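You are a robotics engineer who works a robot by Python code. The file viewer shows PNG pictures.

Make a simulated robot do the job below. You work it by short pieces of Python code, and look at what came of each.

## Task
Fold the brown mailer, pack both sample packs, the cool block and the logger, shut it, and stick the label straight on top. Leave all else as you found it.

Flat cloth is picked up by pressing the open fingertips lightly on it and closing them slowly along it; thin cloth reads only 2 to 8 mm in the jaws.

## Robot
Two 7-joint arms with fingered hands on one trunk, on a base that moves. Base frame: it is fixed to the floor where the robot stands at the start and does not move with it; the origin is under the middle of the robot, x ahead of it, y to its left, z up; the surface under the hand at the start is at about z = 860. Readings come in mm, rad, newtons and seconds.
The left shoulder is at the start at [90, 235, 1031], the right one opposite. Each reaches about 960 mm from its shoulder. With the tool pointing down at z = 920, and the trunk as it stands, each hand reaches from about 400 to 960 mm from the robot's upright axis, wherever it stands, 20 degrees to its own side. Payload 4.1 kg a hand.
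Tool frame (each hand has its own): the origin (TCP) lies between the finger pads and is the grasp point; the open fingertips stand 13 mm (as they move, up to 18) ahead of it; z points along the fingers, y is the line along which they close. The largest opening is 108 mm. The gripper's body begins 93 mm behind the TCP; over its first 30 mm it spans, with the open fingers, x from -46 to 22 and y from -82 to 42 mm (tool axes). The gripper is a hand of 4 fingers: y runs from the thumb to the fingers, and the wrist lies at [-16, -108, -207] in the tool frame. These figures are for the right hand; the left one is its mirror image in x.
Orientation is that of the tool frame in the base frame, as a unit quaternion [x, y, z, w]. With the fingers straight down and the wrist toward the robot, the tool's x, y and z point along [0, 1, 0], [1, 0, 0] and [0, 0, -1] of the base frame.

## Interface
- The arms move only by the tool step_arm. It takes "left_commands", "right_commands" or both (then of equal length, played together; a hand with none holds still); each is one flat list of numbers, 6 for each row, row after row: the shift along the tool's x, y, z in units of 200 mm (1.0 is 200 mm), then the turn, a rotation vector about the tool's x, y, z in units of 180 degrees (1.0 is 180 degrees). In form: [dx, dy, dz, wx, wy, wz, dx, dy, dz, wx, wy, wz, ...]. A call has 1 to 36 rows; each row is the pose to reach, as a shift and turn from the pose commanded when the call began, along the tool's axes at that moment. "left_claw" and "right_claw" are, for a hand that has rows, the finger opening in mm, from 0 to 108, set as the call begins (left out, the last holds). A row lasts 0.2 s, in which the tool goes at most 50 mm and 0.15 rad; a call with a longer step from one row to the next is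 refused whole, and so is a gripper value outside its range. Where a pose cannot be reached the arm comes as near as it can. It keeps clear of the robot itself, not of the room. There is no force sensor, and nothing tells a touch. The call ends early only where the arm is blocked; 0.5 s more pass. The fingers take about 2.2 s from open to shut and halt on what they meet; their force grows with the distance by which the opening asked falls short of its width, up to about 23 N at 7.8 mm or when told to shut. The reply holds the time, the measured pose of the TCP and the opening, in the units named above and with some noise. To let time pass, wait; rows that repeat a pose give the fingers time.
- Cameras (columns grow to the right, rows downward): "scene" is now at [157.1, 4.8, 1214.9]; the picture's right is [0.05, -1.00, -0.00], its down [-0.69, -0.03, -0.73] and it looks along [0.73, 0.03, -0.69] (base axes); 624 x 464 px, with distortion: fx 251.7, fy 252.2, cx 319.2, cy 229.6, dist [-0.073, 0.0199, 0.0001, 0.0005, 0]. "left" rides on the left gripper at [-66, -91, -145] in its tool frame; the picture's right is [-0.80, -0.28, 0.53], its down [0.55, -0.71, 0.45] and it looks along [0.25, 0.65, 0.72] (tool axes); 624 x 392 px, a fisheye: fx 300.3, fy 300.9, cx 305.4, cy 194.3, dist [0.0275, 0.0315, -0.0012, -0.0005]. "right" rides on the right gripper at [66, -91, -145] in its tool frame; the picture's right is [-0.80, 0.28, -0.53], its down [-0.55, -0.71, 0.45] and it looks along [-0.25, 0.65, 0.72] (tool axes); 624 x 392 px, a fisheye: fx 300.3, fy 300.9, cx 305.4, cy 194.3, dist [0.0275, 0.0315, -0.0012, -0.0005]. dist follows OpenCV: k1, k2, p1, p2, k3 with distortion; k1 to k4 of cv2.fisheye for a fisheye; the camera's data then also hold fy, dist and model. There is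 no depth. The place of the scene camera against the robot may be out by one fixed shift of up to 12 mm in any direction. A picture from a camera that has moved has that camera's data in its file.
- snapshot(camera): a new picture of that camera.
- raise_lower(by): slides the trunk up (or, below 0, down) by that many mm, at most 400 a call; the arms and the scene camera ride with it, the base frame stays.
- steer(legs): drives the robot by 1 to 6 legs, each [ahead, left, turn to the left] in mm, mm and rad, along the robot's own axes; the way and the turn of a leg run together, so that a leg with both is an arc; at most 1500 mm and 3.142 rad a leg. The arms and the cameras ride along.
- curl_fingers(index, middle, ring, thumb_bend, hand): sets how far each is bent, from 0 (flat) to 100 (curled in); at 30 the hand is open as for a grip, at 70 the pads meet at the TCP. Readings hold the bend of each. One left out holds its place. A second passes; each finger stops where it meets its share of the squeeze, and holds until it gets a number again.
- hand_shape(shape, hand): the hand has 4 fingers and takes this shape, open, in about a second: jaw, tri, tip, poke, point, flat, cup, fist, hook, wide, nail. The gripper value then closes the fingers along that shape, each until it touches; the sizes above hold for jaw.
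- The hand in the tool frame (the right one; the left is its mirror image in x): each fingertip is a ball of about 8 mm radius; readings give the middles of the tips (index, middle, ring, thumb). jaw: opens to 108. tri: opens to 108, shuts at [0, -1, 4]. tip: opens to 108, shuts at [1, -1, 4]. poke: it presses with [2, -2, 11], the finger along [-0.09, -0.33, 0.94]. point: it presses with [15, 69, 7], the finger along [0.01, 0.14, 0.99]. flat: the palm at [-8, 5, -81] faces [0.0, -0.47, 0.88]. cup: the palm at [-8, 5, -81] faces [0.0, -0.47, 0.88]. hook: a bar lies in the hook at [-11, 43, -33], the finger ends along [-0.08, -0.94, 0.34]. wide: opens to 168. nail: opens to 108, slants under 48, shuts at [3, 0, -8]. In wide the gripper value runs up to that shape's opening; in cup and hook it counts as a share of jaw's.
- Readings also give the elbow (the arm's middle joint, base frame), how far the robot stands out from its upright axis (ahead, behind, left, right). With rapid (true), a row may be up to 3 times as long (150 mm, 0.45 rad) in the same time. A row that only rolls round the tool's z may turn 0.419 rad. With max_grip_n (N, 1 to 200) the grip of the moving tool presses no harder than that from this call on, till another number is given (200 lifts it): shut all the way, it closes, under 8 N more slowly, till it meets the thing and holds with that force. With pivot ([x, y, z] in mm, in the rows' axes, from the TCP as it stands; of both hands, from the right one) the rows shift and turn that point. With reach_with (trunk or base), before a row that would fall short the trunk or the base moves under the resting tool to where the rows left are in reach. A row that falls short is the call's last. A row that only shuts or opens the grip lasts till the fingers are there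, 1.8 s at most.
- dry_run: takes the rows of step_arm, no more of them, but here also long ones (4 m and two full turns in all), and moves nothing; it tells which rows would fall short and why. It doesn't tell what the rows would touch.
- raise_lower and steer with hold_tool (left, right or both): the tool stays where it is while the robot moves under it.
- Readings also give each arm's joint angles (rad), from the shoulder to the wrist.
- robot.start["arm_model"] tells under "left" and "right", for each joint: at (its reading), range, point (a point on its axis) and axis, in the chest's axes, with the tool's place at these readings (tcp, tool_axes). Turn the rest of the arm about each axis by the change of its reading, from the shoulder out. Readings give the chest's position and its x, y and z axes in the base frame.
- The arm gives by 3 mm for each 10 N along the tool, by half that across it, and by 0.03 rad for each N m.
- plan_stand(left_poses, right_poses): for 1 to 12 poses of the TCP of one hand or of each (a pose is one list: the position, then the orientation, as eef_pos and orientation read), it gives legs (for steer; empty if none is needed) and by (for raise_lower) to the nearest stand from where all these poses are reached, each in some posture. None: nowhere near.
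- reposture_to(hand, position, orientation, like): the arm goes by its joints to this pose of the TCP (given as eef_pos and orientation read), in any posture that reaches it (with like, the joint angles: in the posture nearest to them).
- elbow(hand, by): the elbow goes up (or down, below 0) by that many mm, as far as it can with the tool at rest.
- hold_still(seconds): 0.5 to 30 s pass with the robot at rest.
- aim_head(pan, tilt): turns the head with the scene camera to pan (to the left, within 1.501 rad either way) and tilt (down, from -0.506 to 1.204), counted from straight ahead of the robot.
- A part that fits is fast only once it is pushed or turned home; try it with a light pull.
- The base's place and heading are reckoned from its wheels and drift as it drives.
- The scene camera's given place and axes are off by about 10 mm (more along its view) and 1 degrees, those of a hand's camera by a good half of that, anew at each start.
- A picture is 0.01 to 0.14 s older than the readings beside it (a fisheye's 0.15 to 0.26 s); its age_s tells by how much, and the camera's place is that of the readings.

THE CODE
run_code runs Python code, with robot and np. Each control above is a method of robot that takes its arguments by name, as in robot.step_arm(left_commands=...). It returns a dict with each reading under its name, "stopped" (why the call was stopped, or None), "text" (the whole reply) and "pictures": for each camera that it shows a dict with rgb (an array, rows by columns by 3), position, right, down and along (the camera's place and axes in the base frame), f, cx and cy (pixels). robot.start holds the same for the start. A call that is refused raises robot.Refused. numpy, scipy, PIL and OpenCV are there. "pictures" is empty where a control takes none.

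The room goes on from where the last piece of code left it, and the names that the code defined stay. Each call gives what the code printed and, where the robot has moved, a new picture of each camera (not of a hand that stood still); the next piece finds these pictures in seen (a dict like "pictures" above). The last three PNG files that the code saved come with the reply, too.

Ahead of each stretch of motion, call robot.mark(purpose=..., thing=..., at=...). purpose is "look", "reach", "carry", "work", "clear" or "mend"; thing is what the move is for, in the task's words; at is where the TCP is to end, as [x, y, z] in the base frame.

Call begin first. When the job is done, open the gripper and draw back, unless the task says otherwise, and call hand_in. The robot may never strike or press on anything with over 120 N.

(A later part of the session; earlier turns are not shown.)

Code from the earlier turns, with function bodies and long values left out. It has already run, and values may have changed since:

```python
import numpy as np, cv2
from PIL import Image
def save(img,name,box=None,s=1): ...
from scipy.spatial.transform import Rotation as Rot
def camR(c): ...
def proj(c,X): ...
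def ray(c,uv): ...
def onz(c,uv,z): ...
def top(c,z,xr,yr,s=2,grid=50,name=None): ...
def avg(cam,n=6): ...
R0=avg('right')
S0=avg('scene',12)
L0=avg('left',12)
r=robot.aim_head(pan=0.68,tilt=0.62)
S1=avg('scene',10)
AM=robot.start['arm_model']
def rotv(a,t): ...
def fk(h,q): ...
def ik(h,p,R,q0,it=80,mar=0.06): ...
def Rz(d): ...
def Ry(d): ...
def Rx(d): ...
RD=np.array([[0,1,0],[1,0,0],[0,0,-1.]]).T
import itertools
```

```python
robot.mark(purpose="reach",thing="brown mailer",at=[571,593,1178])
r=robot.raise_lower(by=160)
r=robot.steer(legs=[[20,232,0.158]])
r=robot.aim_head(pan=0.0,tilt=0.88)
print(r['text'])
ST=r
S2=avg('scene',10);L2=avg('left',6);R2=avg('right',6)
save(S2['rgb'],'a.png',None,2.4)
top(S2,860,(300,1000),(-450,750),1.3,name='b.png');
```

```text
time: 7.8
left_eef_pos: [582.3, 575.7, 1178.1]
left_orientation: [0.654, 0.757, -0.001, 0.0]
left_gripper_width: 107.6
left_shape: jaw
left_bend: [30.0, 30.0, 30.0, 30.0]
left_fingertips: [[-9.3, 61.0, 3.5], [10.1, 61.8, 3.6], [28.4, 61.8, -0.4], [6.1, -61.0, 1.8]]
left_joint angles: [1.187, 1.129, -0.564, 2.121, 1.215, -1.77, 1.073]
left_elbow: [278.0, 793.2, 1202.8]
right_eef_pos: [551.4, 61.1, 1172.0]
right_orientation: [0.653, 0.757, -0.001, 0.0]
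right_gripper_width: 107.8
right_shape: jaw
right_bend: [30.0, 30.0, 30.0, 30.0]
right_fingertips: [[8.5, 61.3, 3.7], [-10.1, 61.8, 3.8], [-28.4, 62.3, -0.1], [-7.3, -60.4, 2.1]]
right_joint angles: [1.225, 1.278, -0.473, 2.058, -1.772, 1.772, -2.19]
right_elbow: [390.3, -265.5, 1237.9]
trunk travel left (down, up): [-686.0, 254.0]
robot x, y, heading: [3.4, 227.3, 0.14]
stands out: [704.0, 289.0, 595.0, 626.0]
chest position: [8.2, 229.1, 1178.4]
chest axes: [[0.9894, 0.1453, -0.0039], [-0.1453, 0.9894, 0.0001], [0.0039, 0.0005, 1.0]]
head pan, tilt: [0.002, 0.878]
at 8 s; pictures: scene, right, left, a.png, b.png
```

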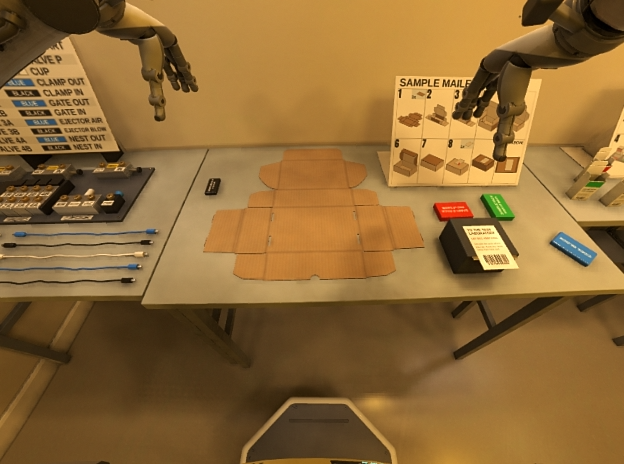

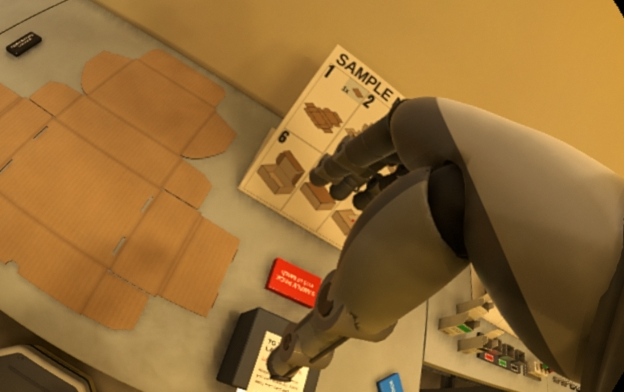

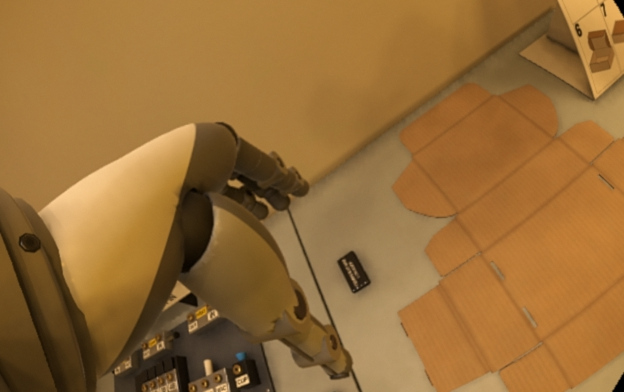

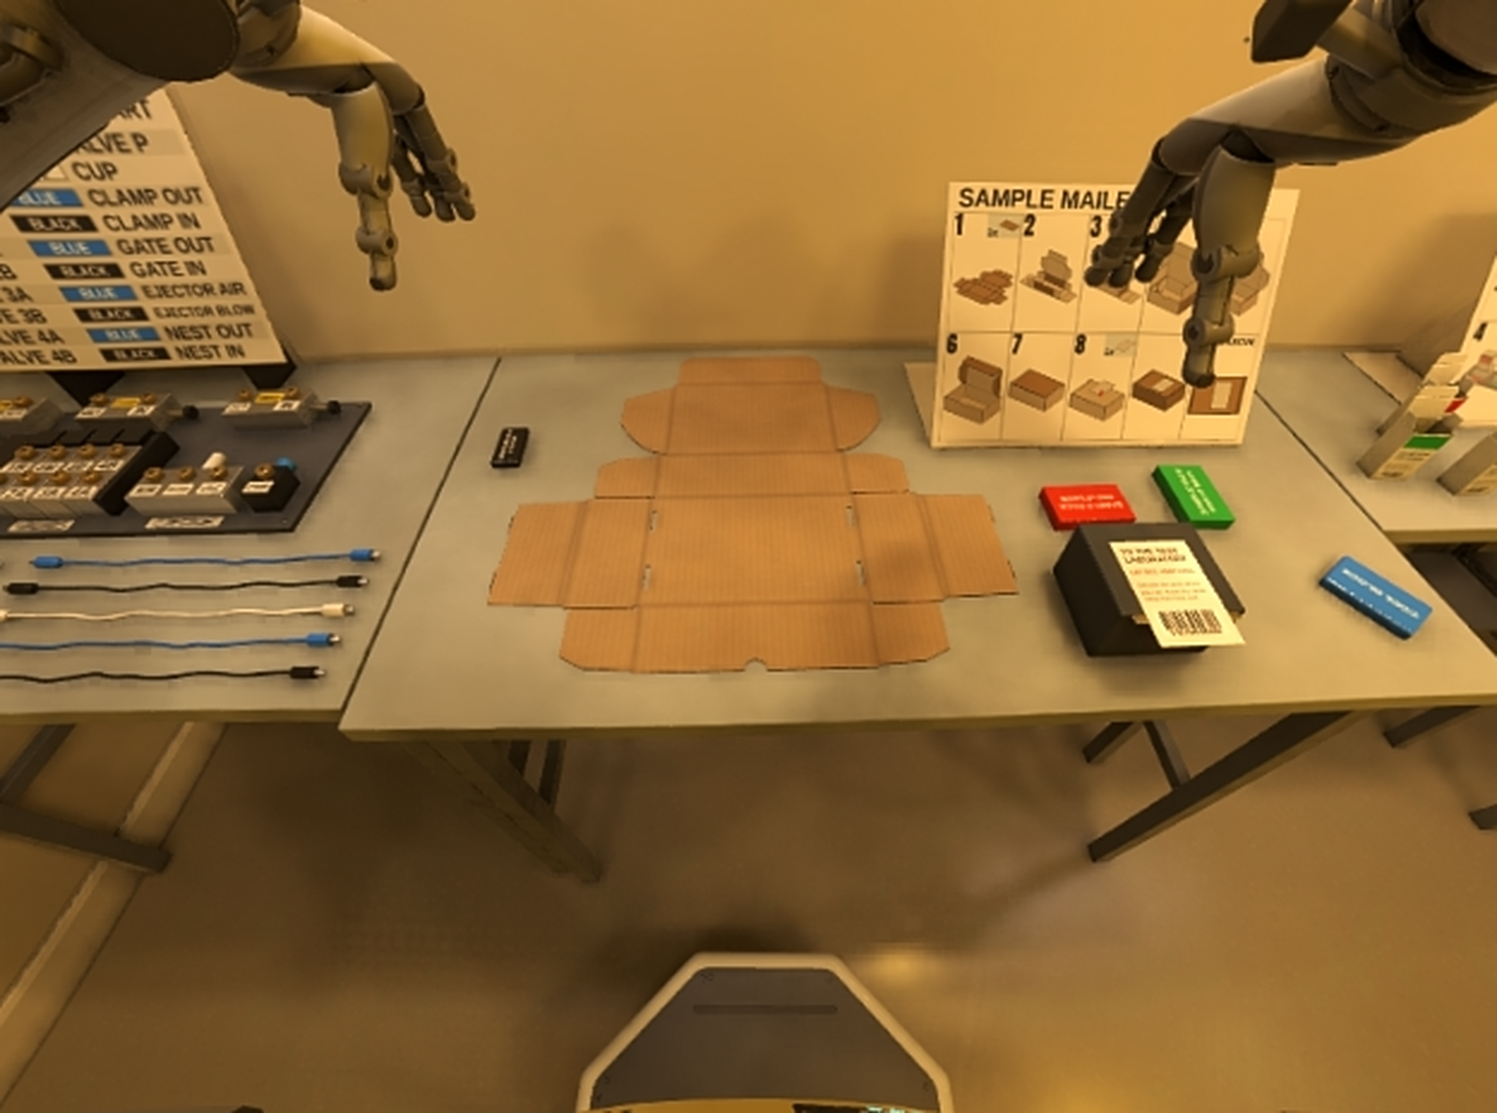

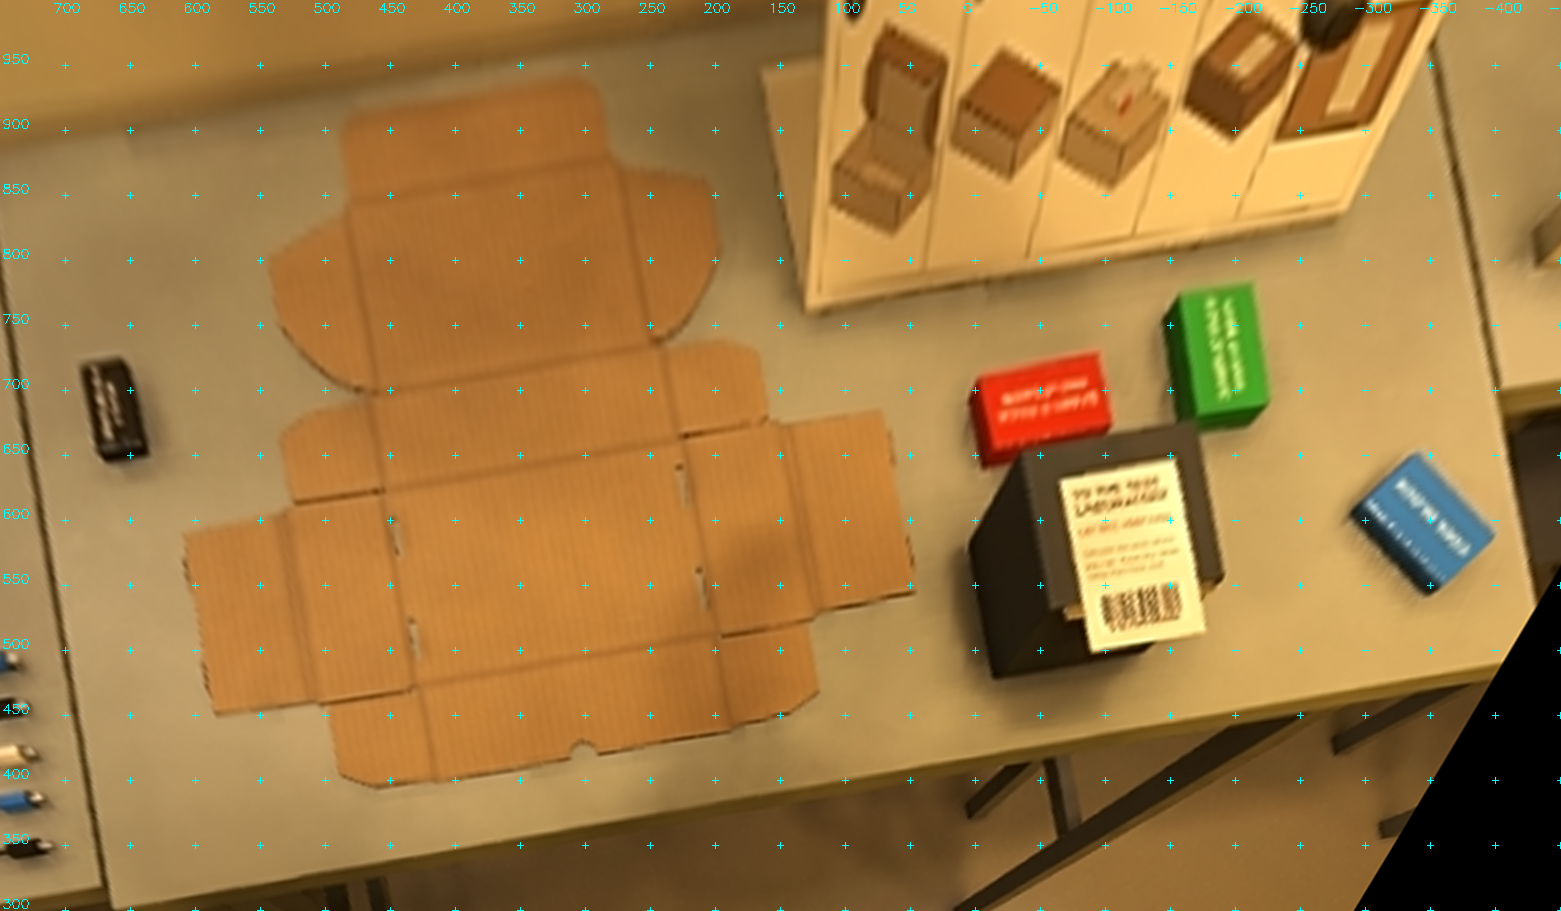

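```python
L2=avg('left',12);R2=avg('right',12);S2=avg('scene',12)
WO=np.array([569.,328.,860.]);WR=Rz(9.3)
def w2b(p): return np.array(p,float)@WR.T+WO
def b2w(p): return (np.array(p,float)-WO)@WR
def topw(c,z,xr,yr,s=2,grid=50,name=None,mask=False):
    xs=np.arange(xr[1],xr[0],-1/s); ys=np.arange(yr[1],yr[0],-1/s)
    Y,X=np.meshgrid(ys,xs)
    uv=proj(c,w2b(np.stack([X.ravel(),Y.ravel(),np.full(X.size,z)],1))).astype(np.float32)
    im=cv2.remap(c['rgb'],uv[:,0].reshape(X.shape),uv[:,1].reshape(X.shape),cv2.INTER_CUBIC)
    if grid:
        for x in range(int(np.ceil(xr[0]/grid))*grid,int(xr[1]),grid):
            r=int(round((xr[1]-x)*s)); cv2.putText(im,str(x),(2,r-2),0,0.45,(0,255,255),1)
            for y in range(int(np.ceil(yr[0]/grid))*grid,int(yr[1]),grid):
                q=int(round((yr[1]-y)*s)); cv2.drawMarker(im,(q,r),(0,255,255),0,5,1)
        for y in range(int(np.ceil(yr[0]/grid))*grid,int(yr[1]),grid):
            cv2.putText(im,str(y),(int((yr[1]-y)*s)-12,12),0,0.45,(0,255,255),1)
    if name: Image.fromarray(im).save(name)
    return im
for c,n in [(S2,'a.png'),(L2,'b.png'),(R2,'c.png')]: topw(c,1,(-200,400),(-350,400),2,name=n)
```

```text
at 8 s; pictures: a.png, b.png, c.png
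```

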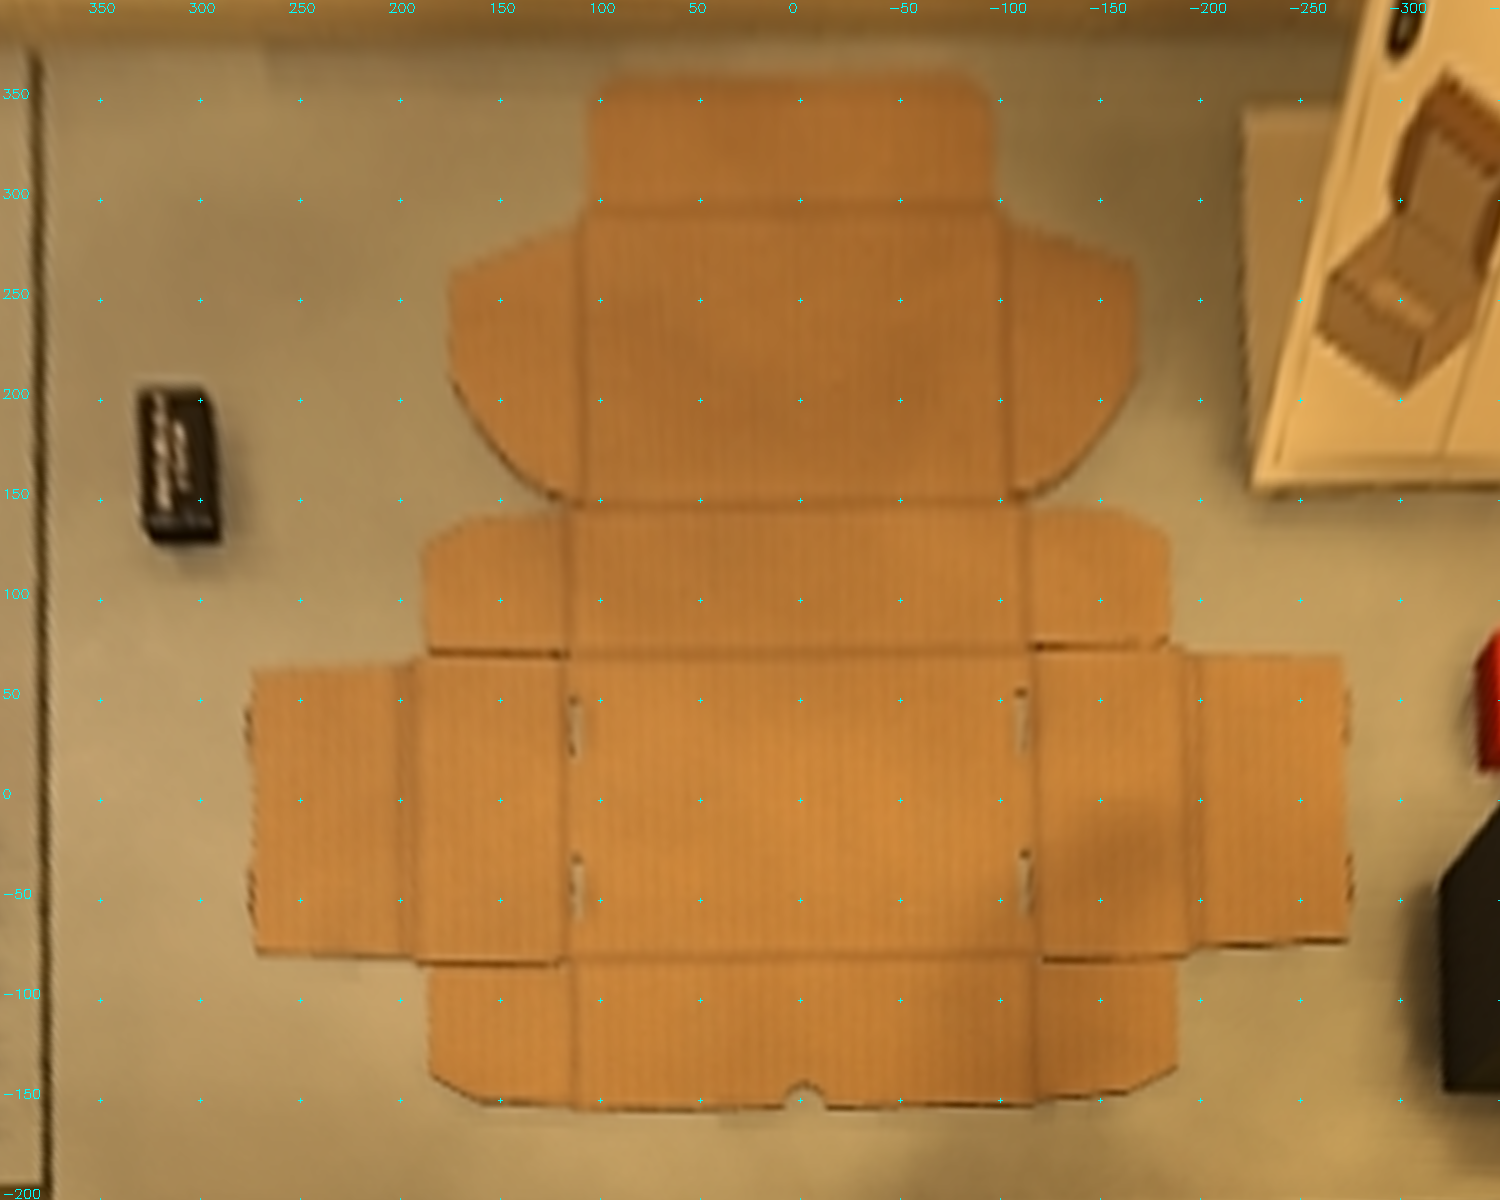

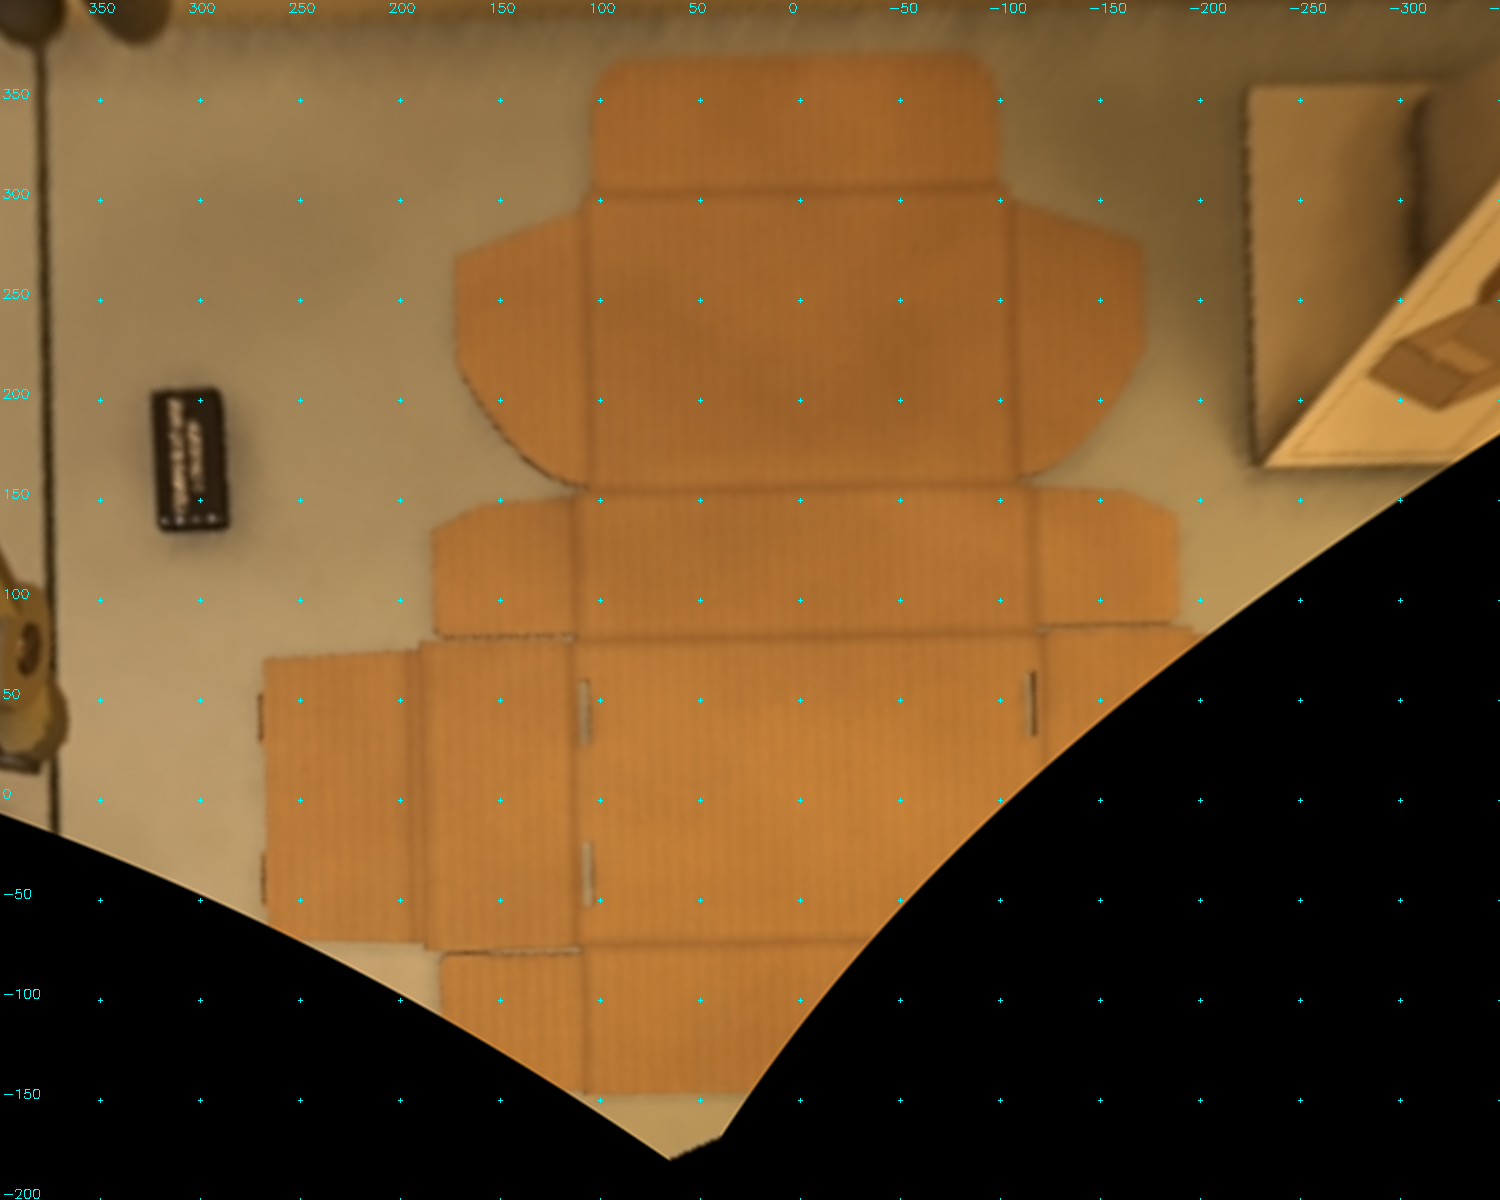

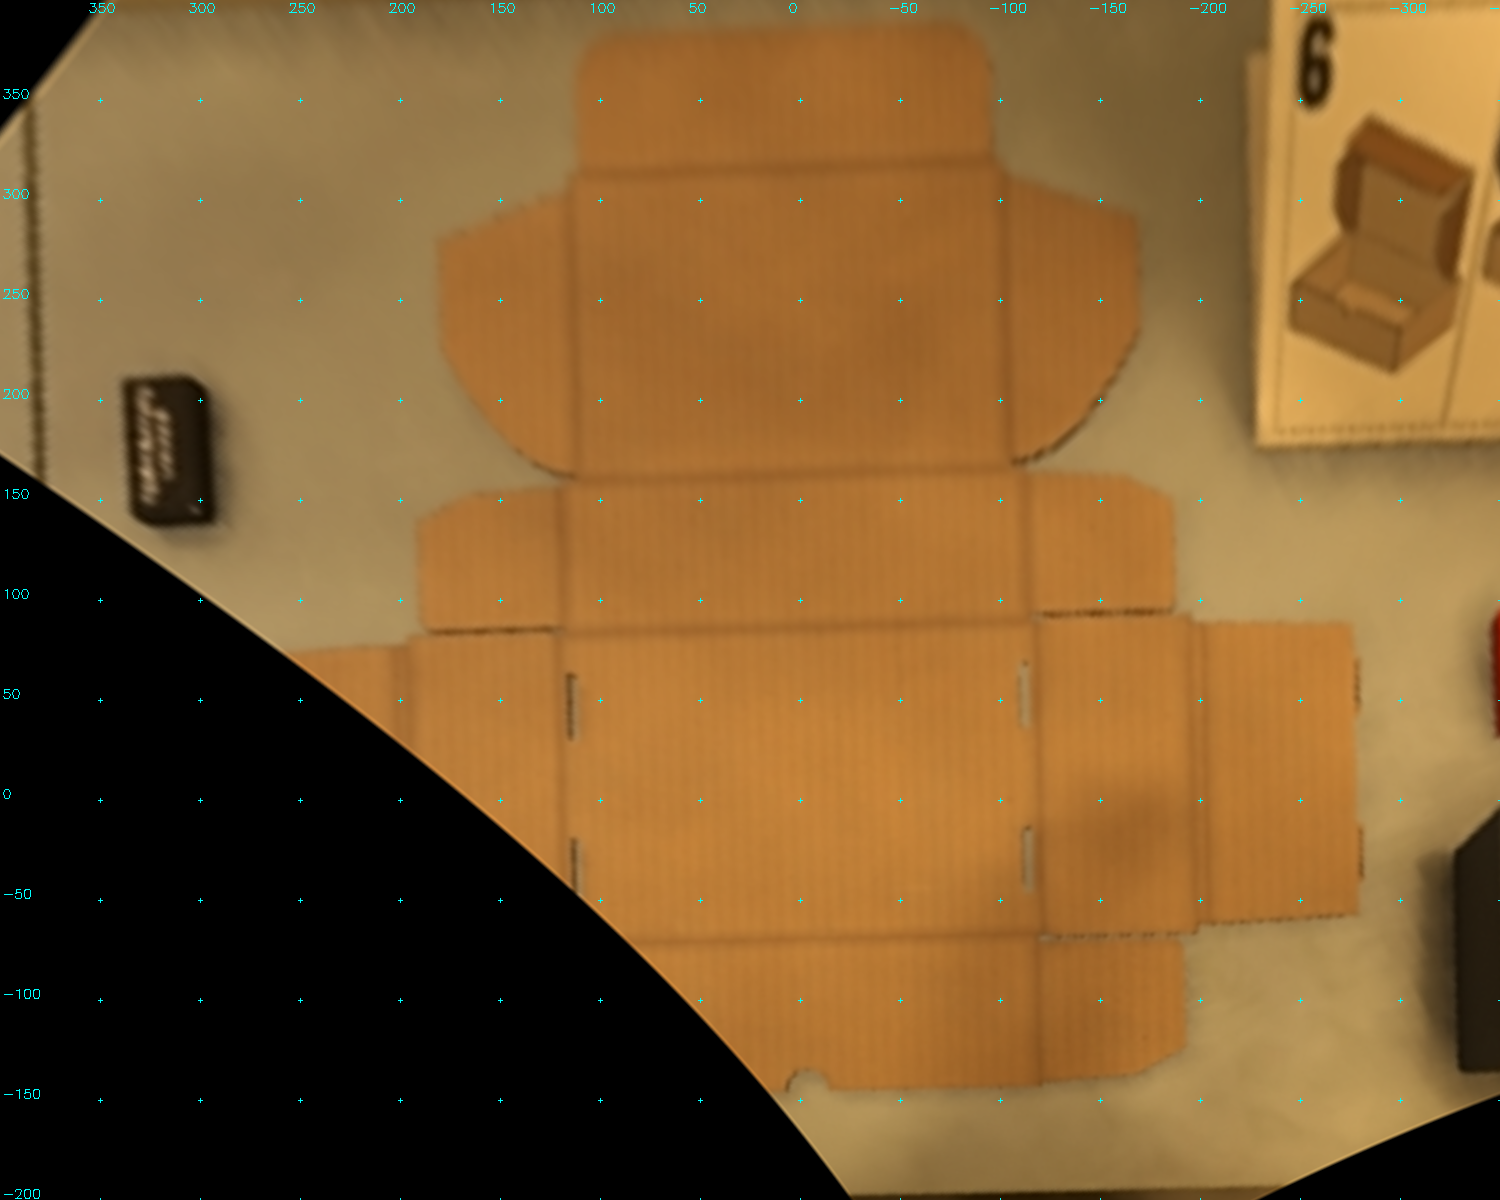

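```python
from scipy.optimize import least_squares
feat={'c_fl':(-81,113),'c_fr':(-77,-116),'c_bl':(71,116),'c_br':(74,-113),
's_fl':(-44,111),'s_fr':(-42,-112),'s_bl':(37,112),'s_br':(39,-110),
'notch':(-143,-2),'fe_l':(-136,184),'fe_r':(-133,-188),'iw_fl':(-75,271),'iw_fr':(-70,-273),'iw_bl':(65,273),'iw_br':(72,-270),
'ow_fl':(-81,192),'ow_fr':(-77,-195),'ow_bl':(71,190),'ow_br':(76,-188),'be_l':(126,188),'be_r':(131,-183),'lid_l':(147,118),'lid_r':(150,-114),
'w_l':(264,175),'w_r':(268,-167),'t_l':(292,109),'t_r':(295,-101),'tt_l':(357,101),'tt_r':(359,-90)}
def patch(c,xy,h,s=2,z=1):
    im=topw(c,z,(xy[0]-h,xy[0]+h),(xy[1]-h,xy[1]+h),s,grid=0).astype(np.float32)
    return im
def fe(im):
    l=np.log(im+8); g=np.stack([l.mean(2)*1.5,l[...,0]-l[...,2],l[...,0]-l[...,1]],2).astype(np.float32)
    return cv2.GaussianBlur(g,(0,0),2.5)
def match(cref,xy,c,xy0,h=14,sr=9,s=2):
    uv=proj(c,w2b([[xy0[0]+a,xy0[1]+b,1] for a in(-h-3,h+3) for b in (-h-3,h+3)]))
    H,W=c['rgb'].shape[:2]
    if (uv<1).any() or (uv[:,0]>W-2).any() or (uv[:,1]>H-2).any(): return None
    T=fe(patch(cref,xy,h,s));I=fe(patch(c,xy0,h+sr,s))
    m=cv2.matchTemplate(I,T,cv2.TM_CCOEFF_NORMED);i,j=np.unravel_index(m.argmax(),m.shape)
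    if min(i,j)==0 or i==m.shape[0]-1 or j==m.shape[1]-1: return None
    di=0.5*(m[i-1,j]-m[i+1,j])/(m[i-1,j]-2*m[i,j]+m[i+1,j]);dj=0.5*(m[i,j-1]-m[i,j+1])/(m[i,j-1]-2*m[i,j]+m[i,j+1])
    return np.array([xy0[0]+sr-(i+di)/s,xy0[1]+sr-(j+dj)/s]),m[i,j]
views={'S2':(S2,'scene',1,(0,0)),'L2':(L2,'left',1,(9,-4)),'R2':(R2,'right',1,(14,1)),'S0':(S0,'scene',0,(0,2)),'S1':(S1,'scene',0,(0,2)),'L0':(L0,'left',0,(10,-3)),'R0':(R0,'right',0,(15,3))}
obs=[]
for vn,(c,cam,st,off) in views.items():
    s=''
    for k,xy in feat.items():
        if vn=='S2': m=(np.array(xy,float),1)
        else: m=match(S2,xy,c,np.array(xy)+off+np.array([0.02*xy[0]*(cam=='right'),0]))
        if m and m[1]>0.75:
            obs.append((vn,k,proj(c,w2b([*m[0],1]))[0])); s+=f' {k}:{np.round(m[0]-xy,1)}'
    print(vn,s if vn!='S2' else '')
def corr(c,e):
    c=dict(c);R=camR(c).T; c['position']=c['position']+R@e[:3]; R=R@Rot.from_rotvec(np.radians(e[3:6])).as_matrix()
    c['right'],c['down'],c['along']=R.T; return c
def drift(c,d):
    c=dict(c);R=Rz(d[2]);c['position']=R@c['position']+[d[0],d[1],0]
    for k in['right','down','along']: c[k]=R@c[k]
    return c
names=list(feat);ci={'scene':0,'left':1,'right':2}
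def res(x,zs=30):
    E=x[:18].reshape(3,6);d=x[18:21];z0=x[21];Pt=x[22:].reshape(-1,3);o=[]
    for vn,(c,cam,st,off) in views.items():
        cc=corr(c,E[ci[cam]]); 
        if st==0: cc=drift(cc,d)
        ob=[q for q in obs if q[0]==vn]
        if ob: o.append(((proj(cc,w2b(Pt[[names.index(q[1]) for q in ob]]))-[q[2] for q in ob])/0.35).ravel())
    o.append((E/np.array([[7,7,10,.7,.7,.7],[3.5,3.5,5,.4,.4,.4],[3.5,3.5,5,.4,.4,.4]])).ravel());o.append(d/[3,3,.3]);o.append([z0/5])
    o.append((Pt[:8,2]-z0)/0.2);o.append((Pt[8:,2]-z0)/zs)
    return np.concatenate(o)
x0=np.r_[np.zeros(22),np.array([[*feat[k],1] for k in names]).ravel()]
sol=least_squares(res,x0,loss='soft_l1',args=(5,));x=sol.x
print(np.round(x[:18].reshape(3,6),2),np.round(x[18:22],2),np.sqrt(np.mean(sol.fun**2)))
for k,p in zip(names,x[22:].reshape(-1,3)): print(k,np.round(p,1))
```

```text
S2 
L2  s_fl:[11.1 -4.3] s_bl:[11.9 -3.1] iw_bl:[ 6.4 -5.4] ow_fl:[ 8.8 -5. ] ow_bl:[ 7.8 -4.9] be_l:[ 6.7 -4.4] be_r:[10.  -4.4] w_l:[ 8.  -2.8] w_r:[11.2 -3.1] t_l:[ 8.  -1.5] t_r:[10.6 -2.2] tt_l:[ 7.3 -1.2] tt_r:[10.8 -2. ]
R2  c_bl:[12.4  3.5] s_fr:[13.6 -2.6] s_bl:[11.9  0.1] s_br:[17.2 -1.8] fe_r:[11.1 -4.2] iw_fr:[14.6 -6. ] iw_br:[16.8 -5.1] ow_fr:[13.  -3.2] ow_bl:[10.   0.2] ow_br:[15.9 -2.6] be_l:[11.3  2.7] be_r:[18.2 -2.2] lid_l:[13.9  2.1] lid_r:[18.1  1. ] w_l:[16.5  5.5] w_r:[23.6 -0.9] t_l:[17.7  5. ] t_r:[23.4  0.3] tt_l:[20.2  6. ] tt_r:[26.2  3. ]
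S0  c_fl:[-1.9  1.5] c_fr:[0.3 8.6] c_bl:[-1.8 -0.6] c_br:[-0.5  3.8] s_br:[-2.4  1.4] fe_l:[-0.4  2.4] fe_r:[-0.4  1.5] iw_fl:[-3.   0.4] iw_fr:[-0.   1.3] iw_bl:[-1.1  1.4] iw_br:[-1.7  3.8] ow_fl:[-2.   2.8] ow_fr:[-1.3  2.8] ow_bl:[-1.5 -0.4] ow_br:[-1.4 -0. ] be_l:[-1.7  1. ] be_r:[-2.1  1.8] lid_r:[-3.4 -0.3] w_l:[-2.2  1.5] w_r:[-3.5  2.5] t_r:[-5.9 -1. ] tt_r:[-6.4  1.6]
S1  c_fr:[-0.6 -5. ] c_br:[-2.6 -5.5] iw_fr:[-1.  -6.5] iw_br:[-2.5 -5.8] be_r:[-3.1 -6.5] w_r:[-6.5 -6. ]
L0  fe_r:[12.  -1.8] iw_br:[9.2 0.7] ow_fr:[11.  -0.6] ow_br:[8.7 0.1] be_l:[ 4.5 -5.5] be_r:[ 8.5 -0.1] lid_r:[8.4 0.3] w_r:[7.5 1. ] t_r:[ 6.4 -0.2] tt_r:[5.5 0.9]
R0  iw_br:[13.1  3.5] ow_br:[12.3  2.8]
[[ 1.62 -3.75 10.73  0.59 -0.17 -0.08]
 [-2.92 -1.69  1.1   0.25 -0.49  0.23]
 [-0.92 -0.06 11.36 -0.24 -0.54  0.59]] [-0.21 -0.08 -0.18 -2.15] 0.8071160521043931
c_fl [-66.5 113.5  -2.1]
c_fr [ -61.1 -114.6   -2.1]
c_bl [ 88.5 117.8  -2.1]
c_br [  91.9 -111.9   -2.1]
s_fl [-26.9 111.1  -2.2]
s_fr [ -25.  -112.7   -2.2]
s_bl [ 54.9 113.1  -2.2]
s_br [  58.1 -110.3   -2.2]
notch [-128.1   -2.3   -2.2]
fe_l [-122.5  183.4   -0.7]
fe_r [-116.9 -189.2   -3.7]
iw_fl [-61.7 271.3  -1.7]
iw_fr [ -52.3 -275.1   -4. ]
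iw_bl [ 78.8 273.    0.4]
iw_br [  89.  -271.3   -2.7]
ow_fl [-66.7 192.4  -1.6]
ow_fr [ -60.8 -195.3   -2.8]
ow_bl [ 86.3 190.   -1.1]
ow_br [  94.1 -189.    -4.1]
be_l [140.7 188.3   0.5]
be_r [ 147.7 -183.6   -0.5]
lid_l [164.5 119.2  -1.7]
lid_r [ 168.8 -113.2   -2.1]
w_l [281.2 176.7   0.6]
w_r [ 2.867e+02 -1.671e+02 -2.000e-01]
t_l [310.1 111.1  -0.7]
t_r [ 315.1 -101.3   -1.2]
tt_l [ 3.754e+02  1.031e+02 -2.000e-01]
tt_r [378.4 -89.1   0.5]
at 8 s; pictures: none, as the robot has not moved
```

```python
def pose(r,h): return np.array(r[h+'_eef_pos'],float),Rot.from_quat(r[h+'_orientation']).as_matrix()
def tips(r,h):
    p,R=pose(r,h); return p+np.array(r[h+'_fingertips'])@R.T
def ball(c,p,rad=8,n=40):
    d=p-c['position'];d/=np.linalg.norm(d);a=np.cross(d,[0.3,0.2,1]);a/=np.linalg.norm(a);b=np.cross(d,a)
    t=np.linspace(0,2*np.pi,n);return proj(c,p+rad*(np.outer(np.cos(t),a)+np.outer(np.sin(t),b)))
def show(c,name,box=None,s=3,lines=(),gain=1.0,gam=1.0,tick=20):
    H,W=c['rgb'].shape[:2]; box=box or (0,0,W,H)
    im=Image.fromarray(c['rgb']).crop(box); im=np.array(im.resize((int(im.width*s),int(im.height*s)),Image.BICUBIC))
    im=np.clip(255*(im/255.)**gam*gain,0,255).astype(np.uint8).copy()
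    for L in lines:
        col=(0,255,255)
        if isinstance(L,tuple): L,col=L
        q=((np.array(L)+0.5-box[:2])*s-0.5)
        if np.abs(q).max()<2e4: cv2.polylines(im,[np.round(q*8).astype(np.int32)],False,col,1,cv2.LINE_AA,3)
    if tick:
        for u in range((box[0]//tick+1)*tick,box[2],tick):
            q=int((u+0.5-box[0])*s);cv2.line(im,(q,0),(q,6),(255,255,255));cv2.putText(im,str(u),(q-12,18),0,0.4,(255,255,255),1)
        for v in range((box[1]//tick+1)*tick,box[3],tick):
            q=int((v+0.5-box[1])*s);cv2.line(im,(0,q),(6,q),(255,255,255));cv2.putText(im,str(v),(8,q+4),0,0.4,(255,255,255),1)
    if name: Image.fromarray(im).save(name)
    return im
a=show(L2,None,(220,140,380,392),4,[ball(L2,p) for p in tips(ST,'left')],gam=0.6)
b=show(R2,None,(245,140,405,392),4,[ball(R2,p) for p in tips(ST,'right')],gam=0.6)
Image.fromarray(np.hstack([a,b])).save('a.png')
a=show(S2,None,(120,30,220,140),7,[ball(S2,p) for p in tips(ST,'left')],gam=0.7)
b=show(S2,None,(440,65,540,175),7,[ball(S2,p) for p in tips(ST,'right')],gam=0.7)
Image.fromarray(np.hstack([a,b])).save('b.png')
```

```text
at 8 s; pictures: a.png, b.png
```

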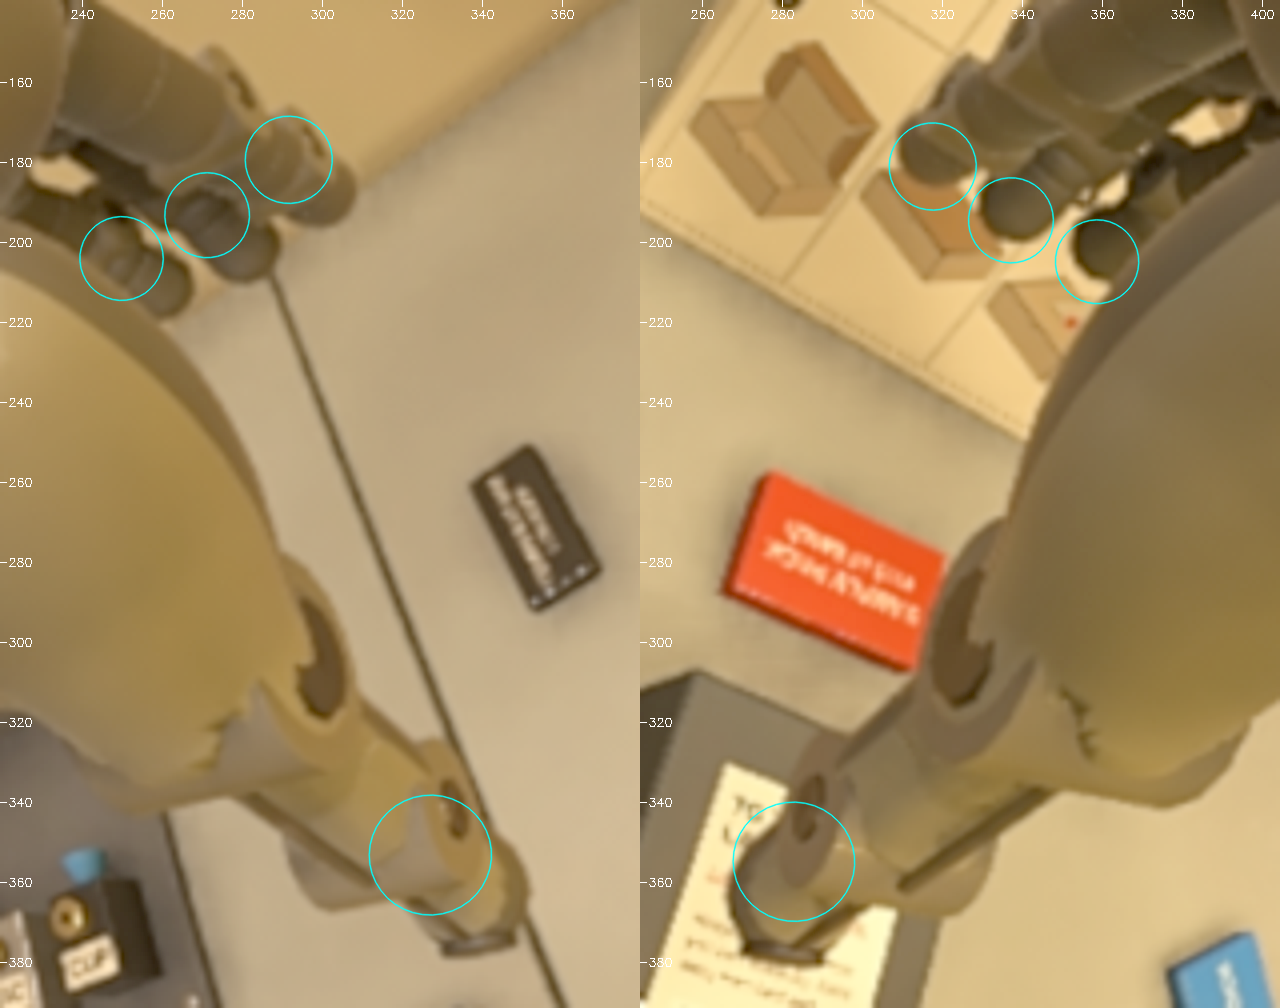

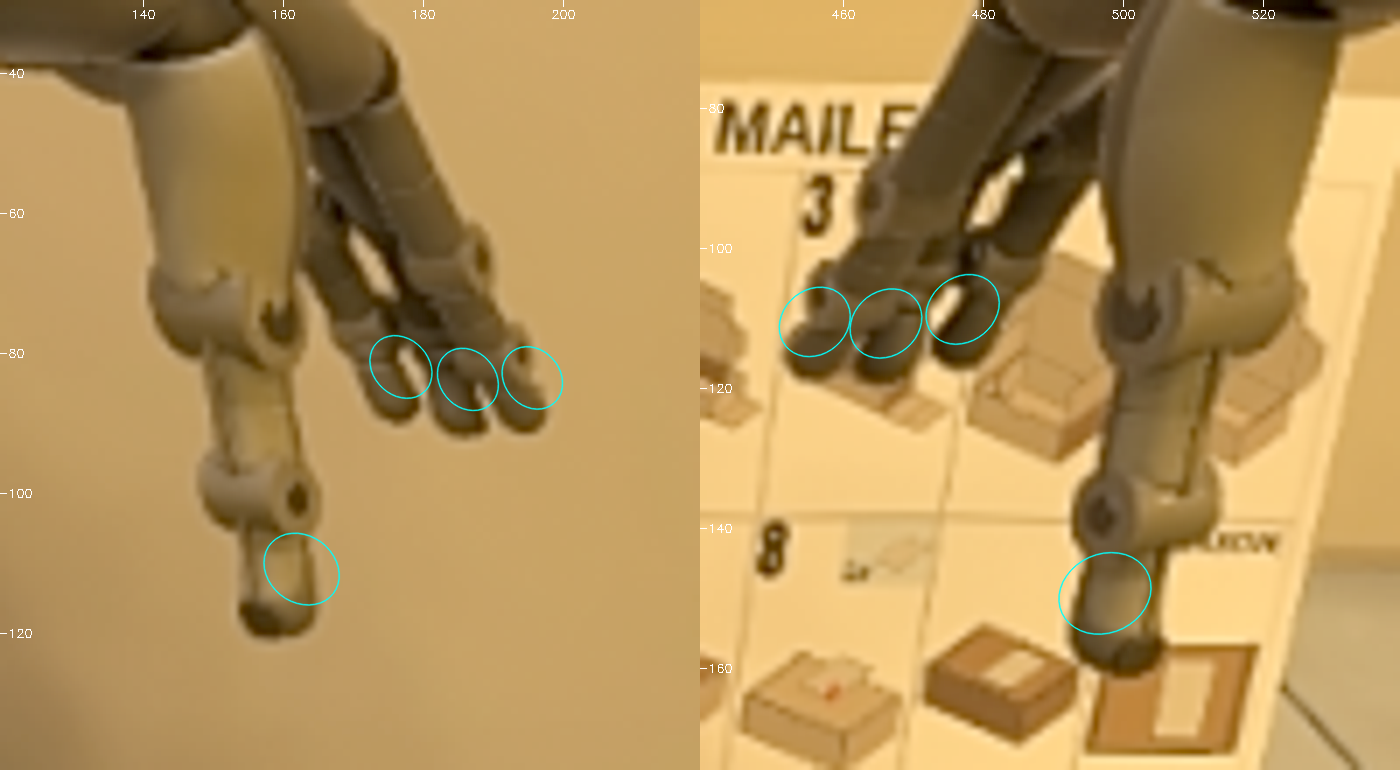

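```python
tobs=[(L2,'left',tips(ST,'left'),[(299,186.5),(280.5,200.5),(258.5,210),(337.5,363)]),
(R2,'right',tips(ST,'right'),[(319,176.5),(339,190),(361.5,200),(280.5,364)]),
(S2,'scene',tips(ST,'left'),[(194,87),(185.5,87.5),(175.5,85.3),(159,115.5)]),
(S2,'scene',tips(ST,'right'),[(455.5,115),(465.3,115),(477,112.3),(499,155)])]
def res2(x):
    E=x[:18].reshape(3,6);o=[res(x,1.0)]
    for c,cam,X,uv in tobs: o.append(((proj(corr(c,E[ci[cam]]),X)-uv)/(0.7 if cam=='scene' else 1.0)).ravel())
    return np.concatenate(o)
sol=least_squares(res2,x,loss='soft_l1');x=sol.x
np.set_printoptions(suppress=True,precision=2,linewidth=170)
print(x[:18].reshape(3,6),x[18:22],np.sqrt(np.mean(sol.fun**2)));print(sol.fun[-32:])
for k,p in zip(names,x[22:].reshape(-1,3)): print(k,np.round(p,1))
CE={k:x[:18].reshape(3,6)[i].copy() for k,i in ci.items()}
```

```text
[[ 2.32 -6.47  8.35  0.53 -0.05 -0.07]
 [-4.11 -4.3   0.2   0.32 -0.43  0.21]
 [ 2.06  1.87 11.12 -0.1  -0.46  0.78]] [-0.9  -0.64 -0.24 -0.42] 0.961641615404003
[ 0.51  0.53 -1.53  0.31 -1.02  1.64 -0.08 -1.2  -1.42  0.56 -0.58  1.02 -0.27  1.64  1.16 -1.56 -0.97  0.19 -2.09 -0.22 -1.62  0.36  0.2  -0.83  2.35 -0.41  3.12 -0.09
  2.3   0.87  1.31 -0.58]
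c_fl [-65.5 111.8  -0.4]
c_fr [ -60.2 -117.3   -0.4]
c_bl [ 89.8 115.7  -0.4]
c_br [  93.3 -114.9   -0.4]
s_fl [-25.1 109.7  -0.4]
s_fr [ -24.  -115.4   -0.4]
s_bl [ 56.9 111.2  -0.5]
s_br [  59.  -113.    -0.5]
notch [-127.1   -4.1   -0.4]
fe_l [-120.9  182.8    0.1]
fe_r [-116.2 -191.6   -1.7]
iw_fl [-60.1 270.2  -0.4]
iw_fr [ -52.1 -277.9   -1.5]
iw_bl [ 81.3 272.2   0.7]
iw_br [  90.  -274.6   -1. ]
ow_fl [-65.  191.2  -0.4]
ow_fr [ -60.  -197.9   -0.8]
ow_bl [ 88.6 188.6  -0.4]
ow_br [  95.3 -192.    -2.7]
be_l [143.3 187.    1. ]
be_r [ 149.8 -186.8    0.3]
lid_l [166.8 117.1  -0.5]
lid_r [ 170.3 -116.    -0.5]
w_l [285.  175.3   0.5]
w_r [ 290.  -170.5    0.1]
t_l [313.7 109.2  -0.2]
t_r [ 318.2 -104.2   -0.5]
tt_l [379.6 101.2  -0. ]
tt_r [382.8 -92.1   0.4]
at 8 s; pictures: none, as the robot has not moved
```

```python
WO=w2b([14.3,-1.2,0]);WR=Rz(10.45);print(WO)
def C(c,cam): return corr(c,CE[cam])
def look(cam,n=4):
    c=avg(cam,n); d=C(c,cam); d['raw']=c; d['cam']=cam; return d
def pw(r,h):
    p,R=pose(r,h); return b2w(p),WR.T@R
def tw(r,h): return b2w(tips(r,h))
def ori(yaw=0,tilt=0,roll=0):
    # tilt>0: fingers swing toward tool +y ; roll about the horizontal tool y
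    return Rz(yaw)@Ry(-tilt)@Rx(roll)@RD
CMD={h:pw(ST,h) for h in['left','right']}
def rot_between(A,B): return Rot.from_matrix(A.T@B).as_rotvec()
def dense(start,wps,blend=0):
    P=[start[0]];Rs=[start[1]]
    for p,R in wps:
        p=np.array(p,float);p0,R0=P[-1],Rs[-1];rv=rot_between(R0,R)
        n=max(1,int(np.ceil(max(np.linalg.norm(p-p0)/2,np.linalg.norm(rv)/0.008))))
        for t in np.arange(1,n+1)/n: P.append(p0+(p-p0)*t);Rs.append(R0@Rot.from_rotvec(rv*t).as_matrix())
    P=np.array(P)
    if blend and len(P)>4:
        k=min(int(blend/2),len(P)-1);pad=np.r_[2*P[0]-P[k:0:-1],P,2*P[-1]-P[-2:-k-2:-1]]
        P=np.array([np.convolve(pad[:,i],np.ones(2*k+1)/(2*k+1),'valid') for i in range(3)]).T
    return P,Rs
def cost(P,Rs,v,w):
    d=np.maximum(np.linalg.norm(np.diff(P,axis=0),axis=1)/v,np.array([np.linalg.norm(rot_between(a,b)) for a,b in zip(Rs[:-1],Rs[1:])])/w)
    return np.r_[0,np.cumsum(d+1e-9)]
def ease(n):
    w=np.ones(n)
    if n>=4: w[0]=w[-1]=0.55
    if n>=8: w[0]=w[-1]=0.35;w[1]=w[-2]=0.75
    return np.cumsum(w)/w.sum(),w.sum()
def plan(left=None,right=None,v=40,w=0.13,blend=0,n=None):
    D={h:dense(CMD[h],wp,blend) for h,wp in(('left',left),('right',right)) if wp}
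    S={h:cost(*D[h],v,w) for h in D};T=max(s[-1] for s in S.values())
    N=n or 1
    while ease(N)[1]<T: N+=1
    out={}
    for h in D:
        P,Rs=D[h];o=[]
        for f in ease(N)[0]:
            t=np.interp(f*S[h][-1],S[h],np.arange(len(P)));i=min(int(t),len(P)-2);a=t-i
            o.append((P[i]*(1-a)+P[i+1]*a,Rs[i]@Rot.from_rotvec(rot_between(Rs[i],Rs[i+1])*a).as_matrix()))
        out[h]=o
    return out
def rows(h,ps):
    p0,R0=CMD[h];return [float(x) for p,R in ps for x in np.r_[R0.T@(np.array(p)-p0)/200,rot_between(R0,R)/np.pi]]
def rep(r,hs=('left','right')):
    for h in hs:
        p,R=pw(r,h)
        print(h,'tcp',p.round(1),'err',(p-CMD[h][0]).round(1),np.degrees(Rot.from_matrix(R@CMD[h][1].T).as_rotvec()).round(1),'w',r[h+'_gripper_width'],'q',np.array(r[h+'_joint angles']),'elb',b2w(r[h+'_elbow']).round())
        print('   tips',tw(r,h).round(1).tolist())
def run(pl,lc=None,rc=None,quiet=False,**kw):
    global ST
    N=len(next(iter(pl.values())))
    for a in range(0,N,36):
        args={h+'_commands':rows(h,pl[h][a:a+36]) for h in pl}
        if lc is not None and a==0: args['left_claw']=lc
        if rc is not None and a==0: args['right_claw']=rc
        r=robot.step_arm(**args,**kw);ST=r
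        for h in pl: CMD[h]=(np.array(pl[h][a:a+36][-1][0],float),pl[h][a:a+36][-1][1])
        if r['stopped']:
            print('STOPPED',r['stopped']);print(r['text']);break
    if not quiet: print('t',r['time'],'rows',N);rep(r,pl.keys())
    return r
def go(left=None,right=None,lc=None,rc=None,v=40,w=0.13,blend=0,n=None,**kw): return run(plan(left,right,v,w,blend,n),lc,rc,**kw)
def dry(left=None,right=None,pl=None,**kw):
    pl=pl or plan(left,right,**kw);N=len(next(iter(pl.values())));idx=np.unique(np.linspace(0,N-1,min(N,36)).round().astype(int))
    r=robot.dry_run(**{h+'_commands':rows(h,[pl[h][i] for i in idx]) for h in pl});print(N,r['text']);return r
def mark(purpose,thing,p): robot.mark(purpose=purpose,thing=thing,at=[float(a) for a in w2b(p).round()])
def sync(hs=('left','right')):
    for h in hs: CMD[h]=pw(ST,h)
def chest(r): return b2w(r['chest position']),WR.T@np.array(r['chest axes']).T
def sim(h,ps,q=None,dz=0,dx=0,pr=True):
    cp,cR=chest(ST);cp=cp+[dx,0,dz];q=np.array(ST[h+'_joint angles'] if q is None else q);worst=0
    for p,R in ps:
        q,ep,er=ik(h,cR.T@(np.array(p)-cp),cR.T@R,q);worst=max(worst,ep+er*100)
    if pr: print(h,'worst',round(worst,1),'q',q,'elbow',(cR@fk(h,q)[2][3]+cp).round())
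    return q,worst
rep(ST);print(chest(ST))
dry(left=[([-150,40,60],ori(0))])
for yaw in (60,75,90):
    R=ori(yaw);p=np.array([0,-70,30])-R@[-10,114,-21];print(p);dry(right=[(p,R)])
dry(left=[([270,130,10],ori(0))])
```

```text
[583.31 329.13 860.  ]
left tcp [ 43.7 242.7 318.1] err [0. 0. 0.] [0. 0. 0.] w 107.6 q [ 1.19  1.13 -0.56  2.12  1.22 -1.77  1.07] elb [-216.  512.  343.]
   tips [[104.3, 231.1, 314.5], [105.9, 250.5, 314.4], [106.5, 268.8, 318.4], [-17.0, 251.0, 316.4]]
right tcp [ -80.  -257.8  312. ] err [0. 0. 0.] [0. 0. 0.] w 107.8 q [ 1.23  1.28 -0.47  2.06 -1.77  1.77 -2.19] elb [-298. -550.  378.]
   tips [[-18.4, -251.5, 308.2], [-18.6, -270.1, 308.1], [-18.7, -288.4, 312.0], [-140.6, -263.0, 310.0]]
(array([-583.71,    5.94,  318.4 ]), array([[ 1.  ,  0.04,  0.  ],
       [-0.04,  1.  , -0.  ],
       [-0.  ,  0.  ,  1.  ]]))
12 left hand would fall short: row 7, 8, 9, 10, 11, 12 (row 7: joint 4, 6 at its end (1 is at the shoulder); short by 18.0 mm and 0.0 rad; another posture of the arm reaches the last pose; with reach_with the robot looks for a place from which the rows are in reach)
left fingertips at the last pose, as now bent (base frame): [[488.0, 344.0, 916.0], [485.0, 363.0, 916.0], [482.0, 381.0, 920.0], [365.0, 338.0, 918.0]]
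[ -65.66 -163.73    9.  ]
11 right hand would fall short: row 10, 11 (row 10: joint 7 at its end (1 is at the shoulder); short by 25.0 mm and 0.105 rad; another posture of the arm reaches the last pose; with reach_with the robot looks for a place from which the rows are in reach)
right fingertips at the last pose, as now bent (base frame): [[559.0, 219.0, 867.0], [578.0, 213.0, 867.0], [595.0, 207.0, 871.0], [534.0, 98.0, 868.0]]
[ -39.16 -177.53    9.  ]
13 right hand would fall short: row 8, 9, 10, 11, 12, 13 (row 8: joint 7 at its end (1 is at the shoulder); short by 17.0 mm and 0.07 rad; another posture of the arm reaches the last pose; with reach_with the robot looks for a place from which the rows are in reach)
right fingertips at the last pose, as now bent (base frame): [[572.0, 211.0, 867.0], [591.0, 210.0, 867.0], [609.0, 209.0, 871.0], [578.0, 88.0, 868.0]]
[ -10. -184.    9.]
15 right hand would fall short: row 8, 9, 10, 11, 12, 13, 14, 15 (row 8: joint 7 at its end (1 is at the shoulder); short by 24.0 mm and 0.122 rad; another posture of the arm reaches the last pose; with reach_with the robot looks for a place from which the rows are in reach)
right fingertips at the last pose, as now bent (base frame): [[586.0, 207.0, 867.0], [605.0, 211.0, 867.0], [622.0, 214.0, 871.0], [624.0, 90.0, 868.0]]
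12 every row is in reach
left fingertips at the last pose, as now bent (base frame): [[884.0, 509.0, 866.0], [882.0, 528.0, 866.0], [879.0, 546.0, 870.0], [761.0, 503.0, 868.0]]
at 8 s; pictures: scene
```

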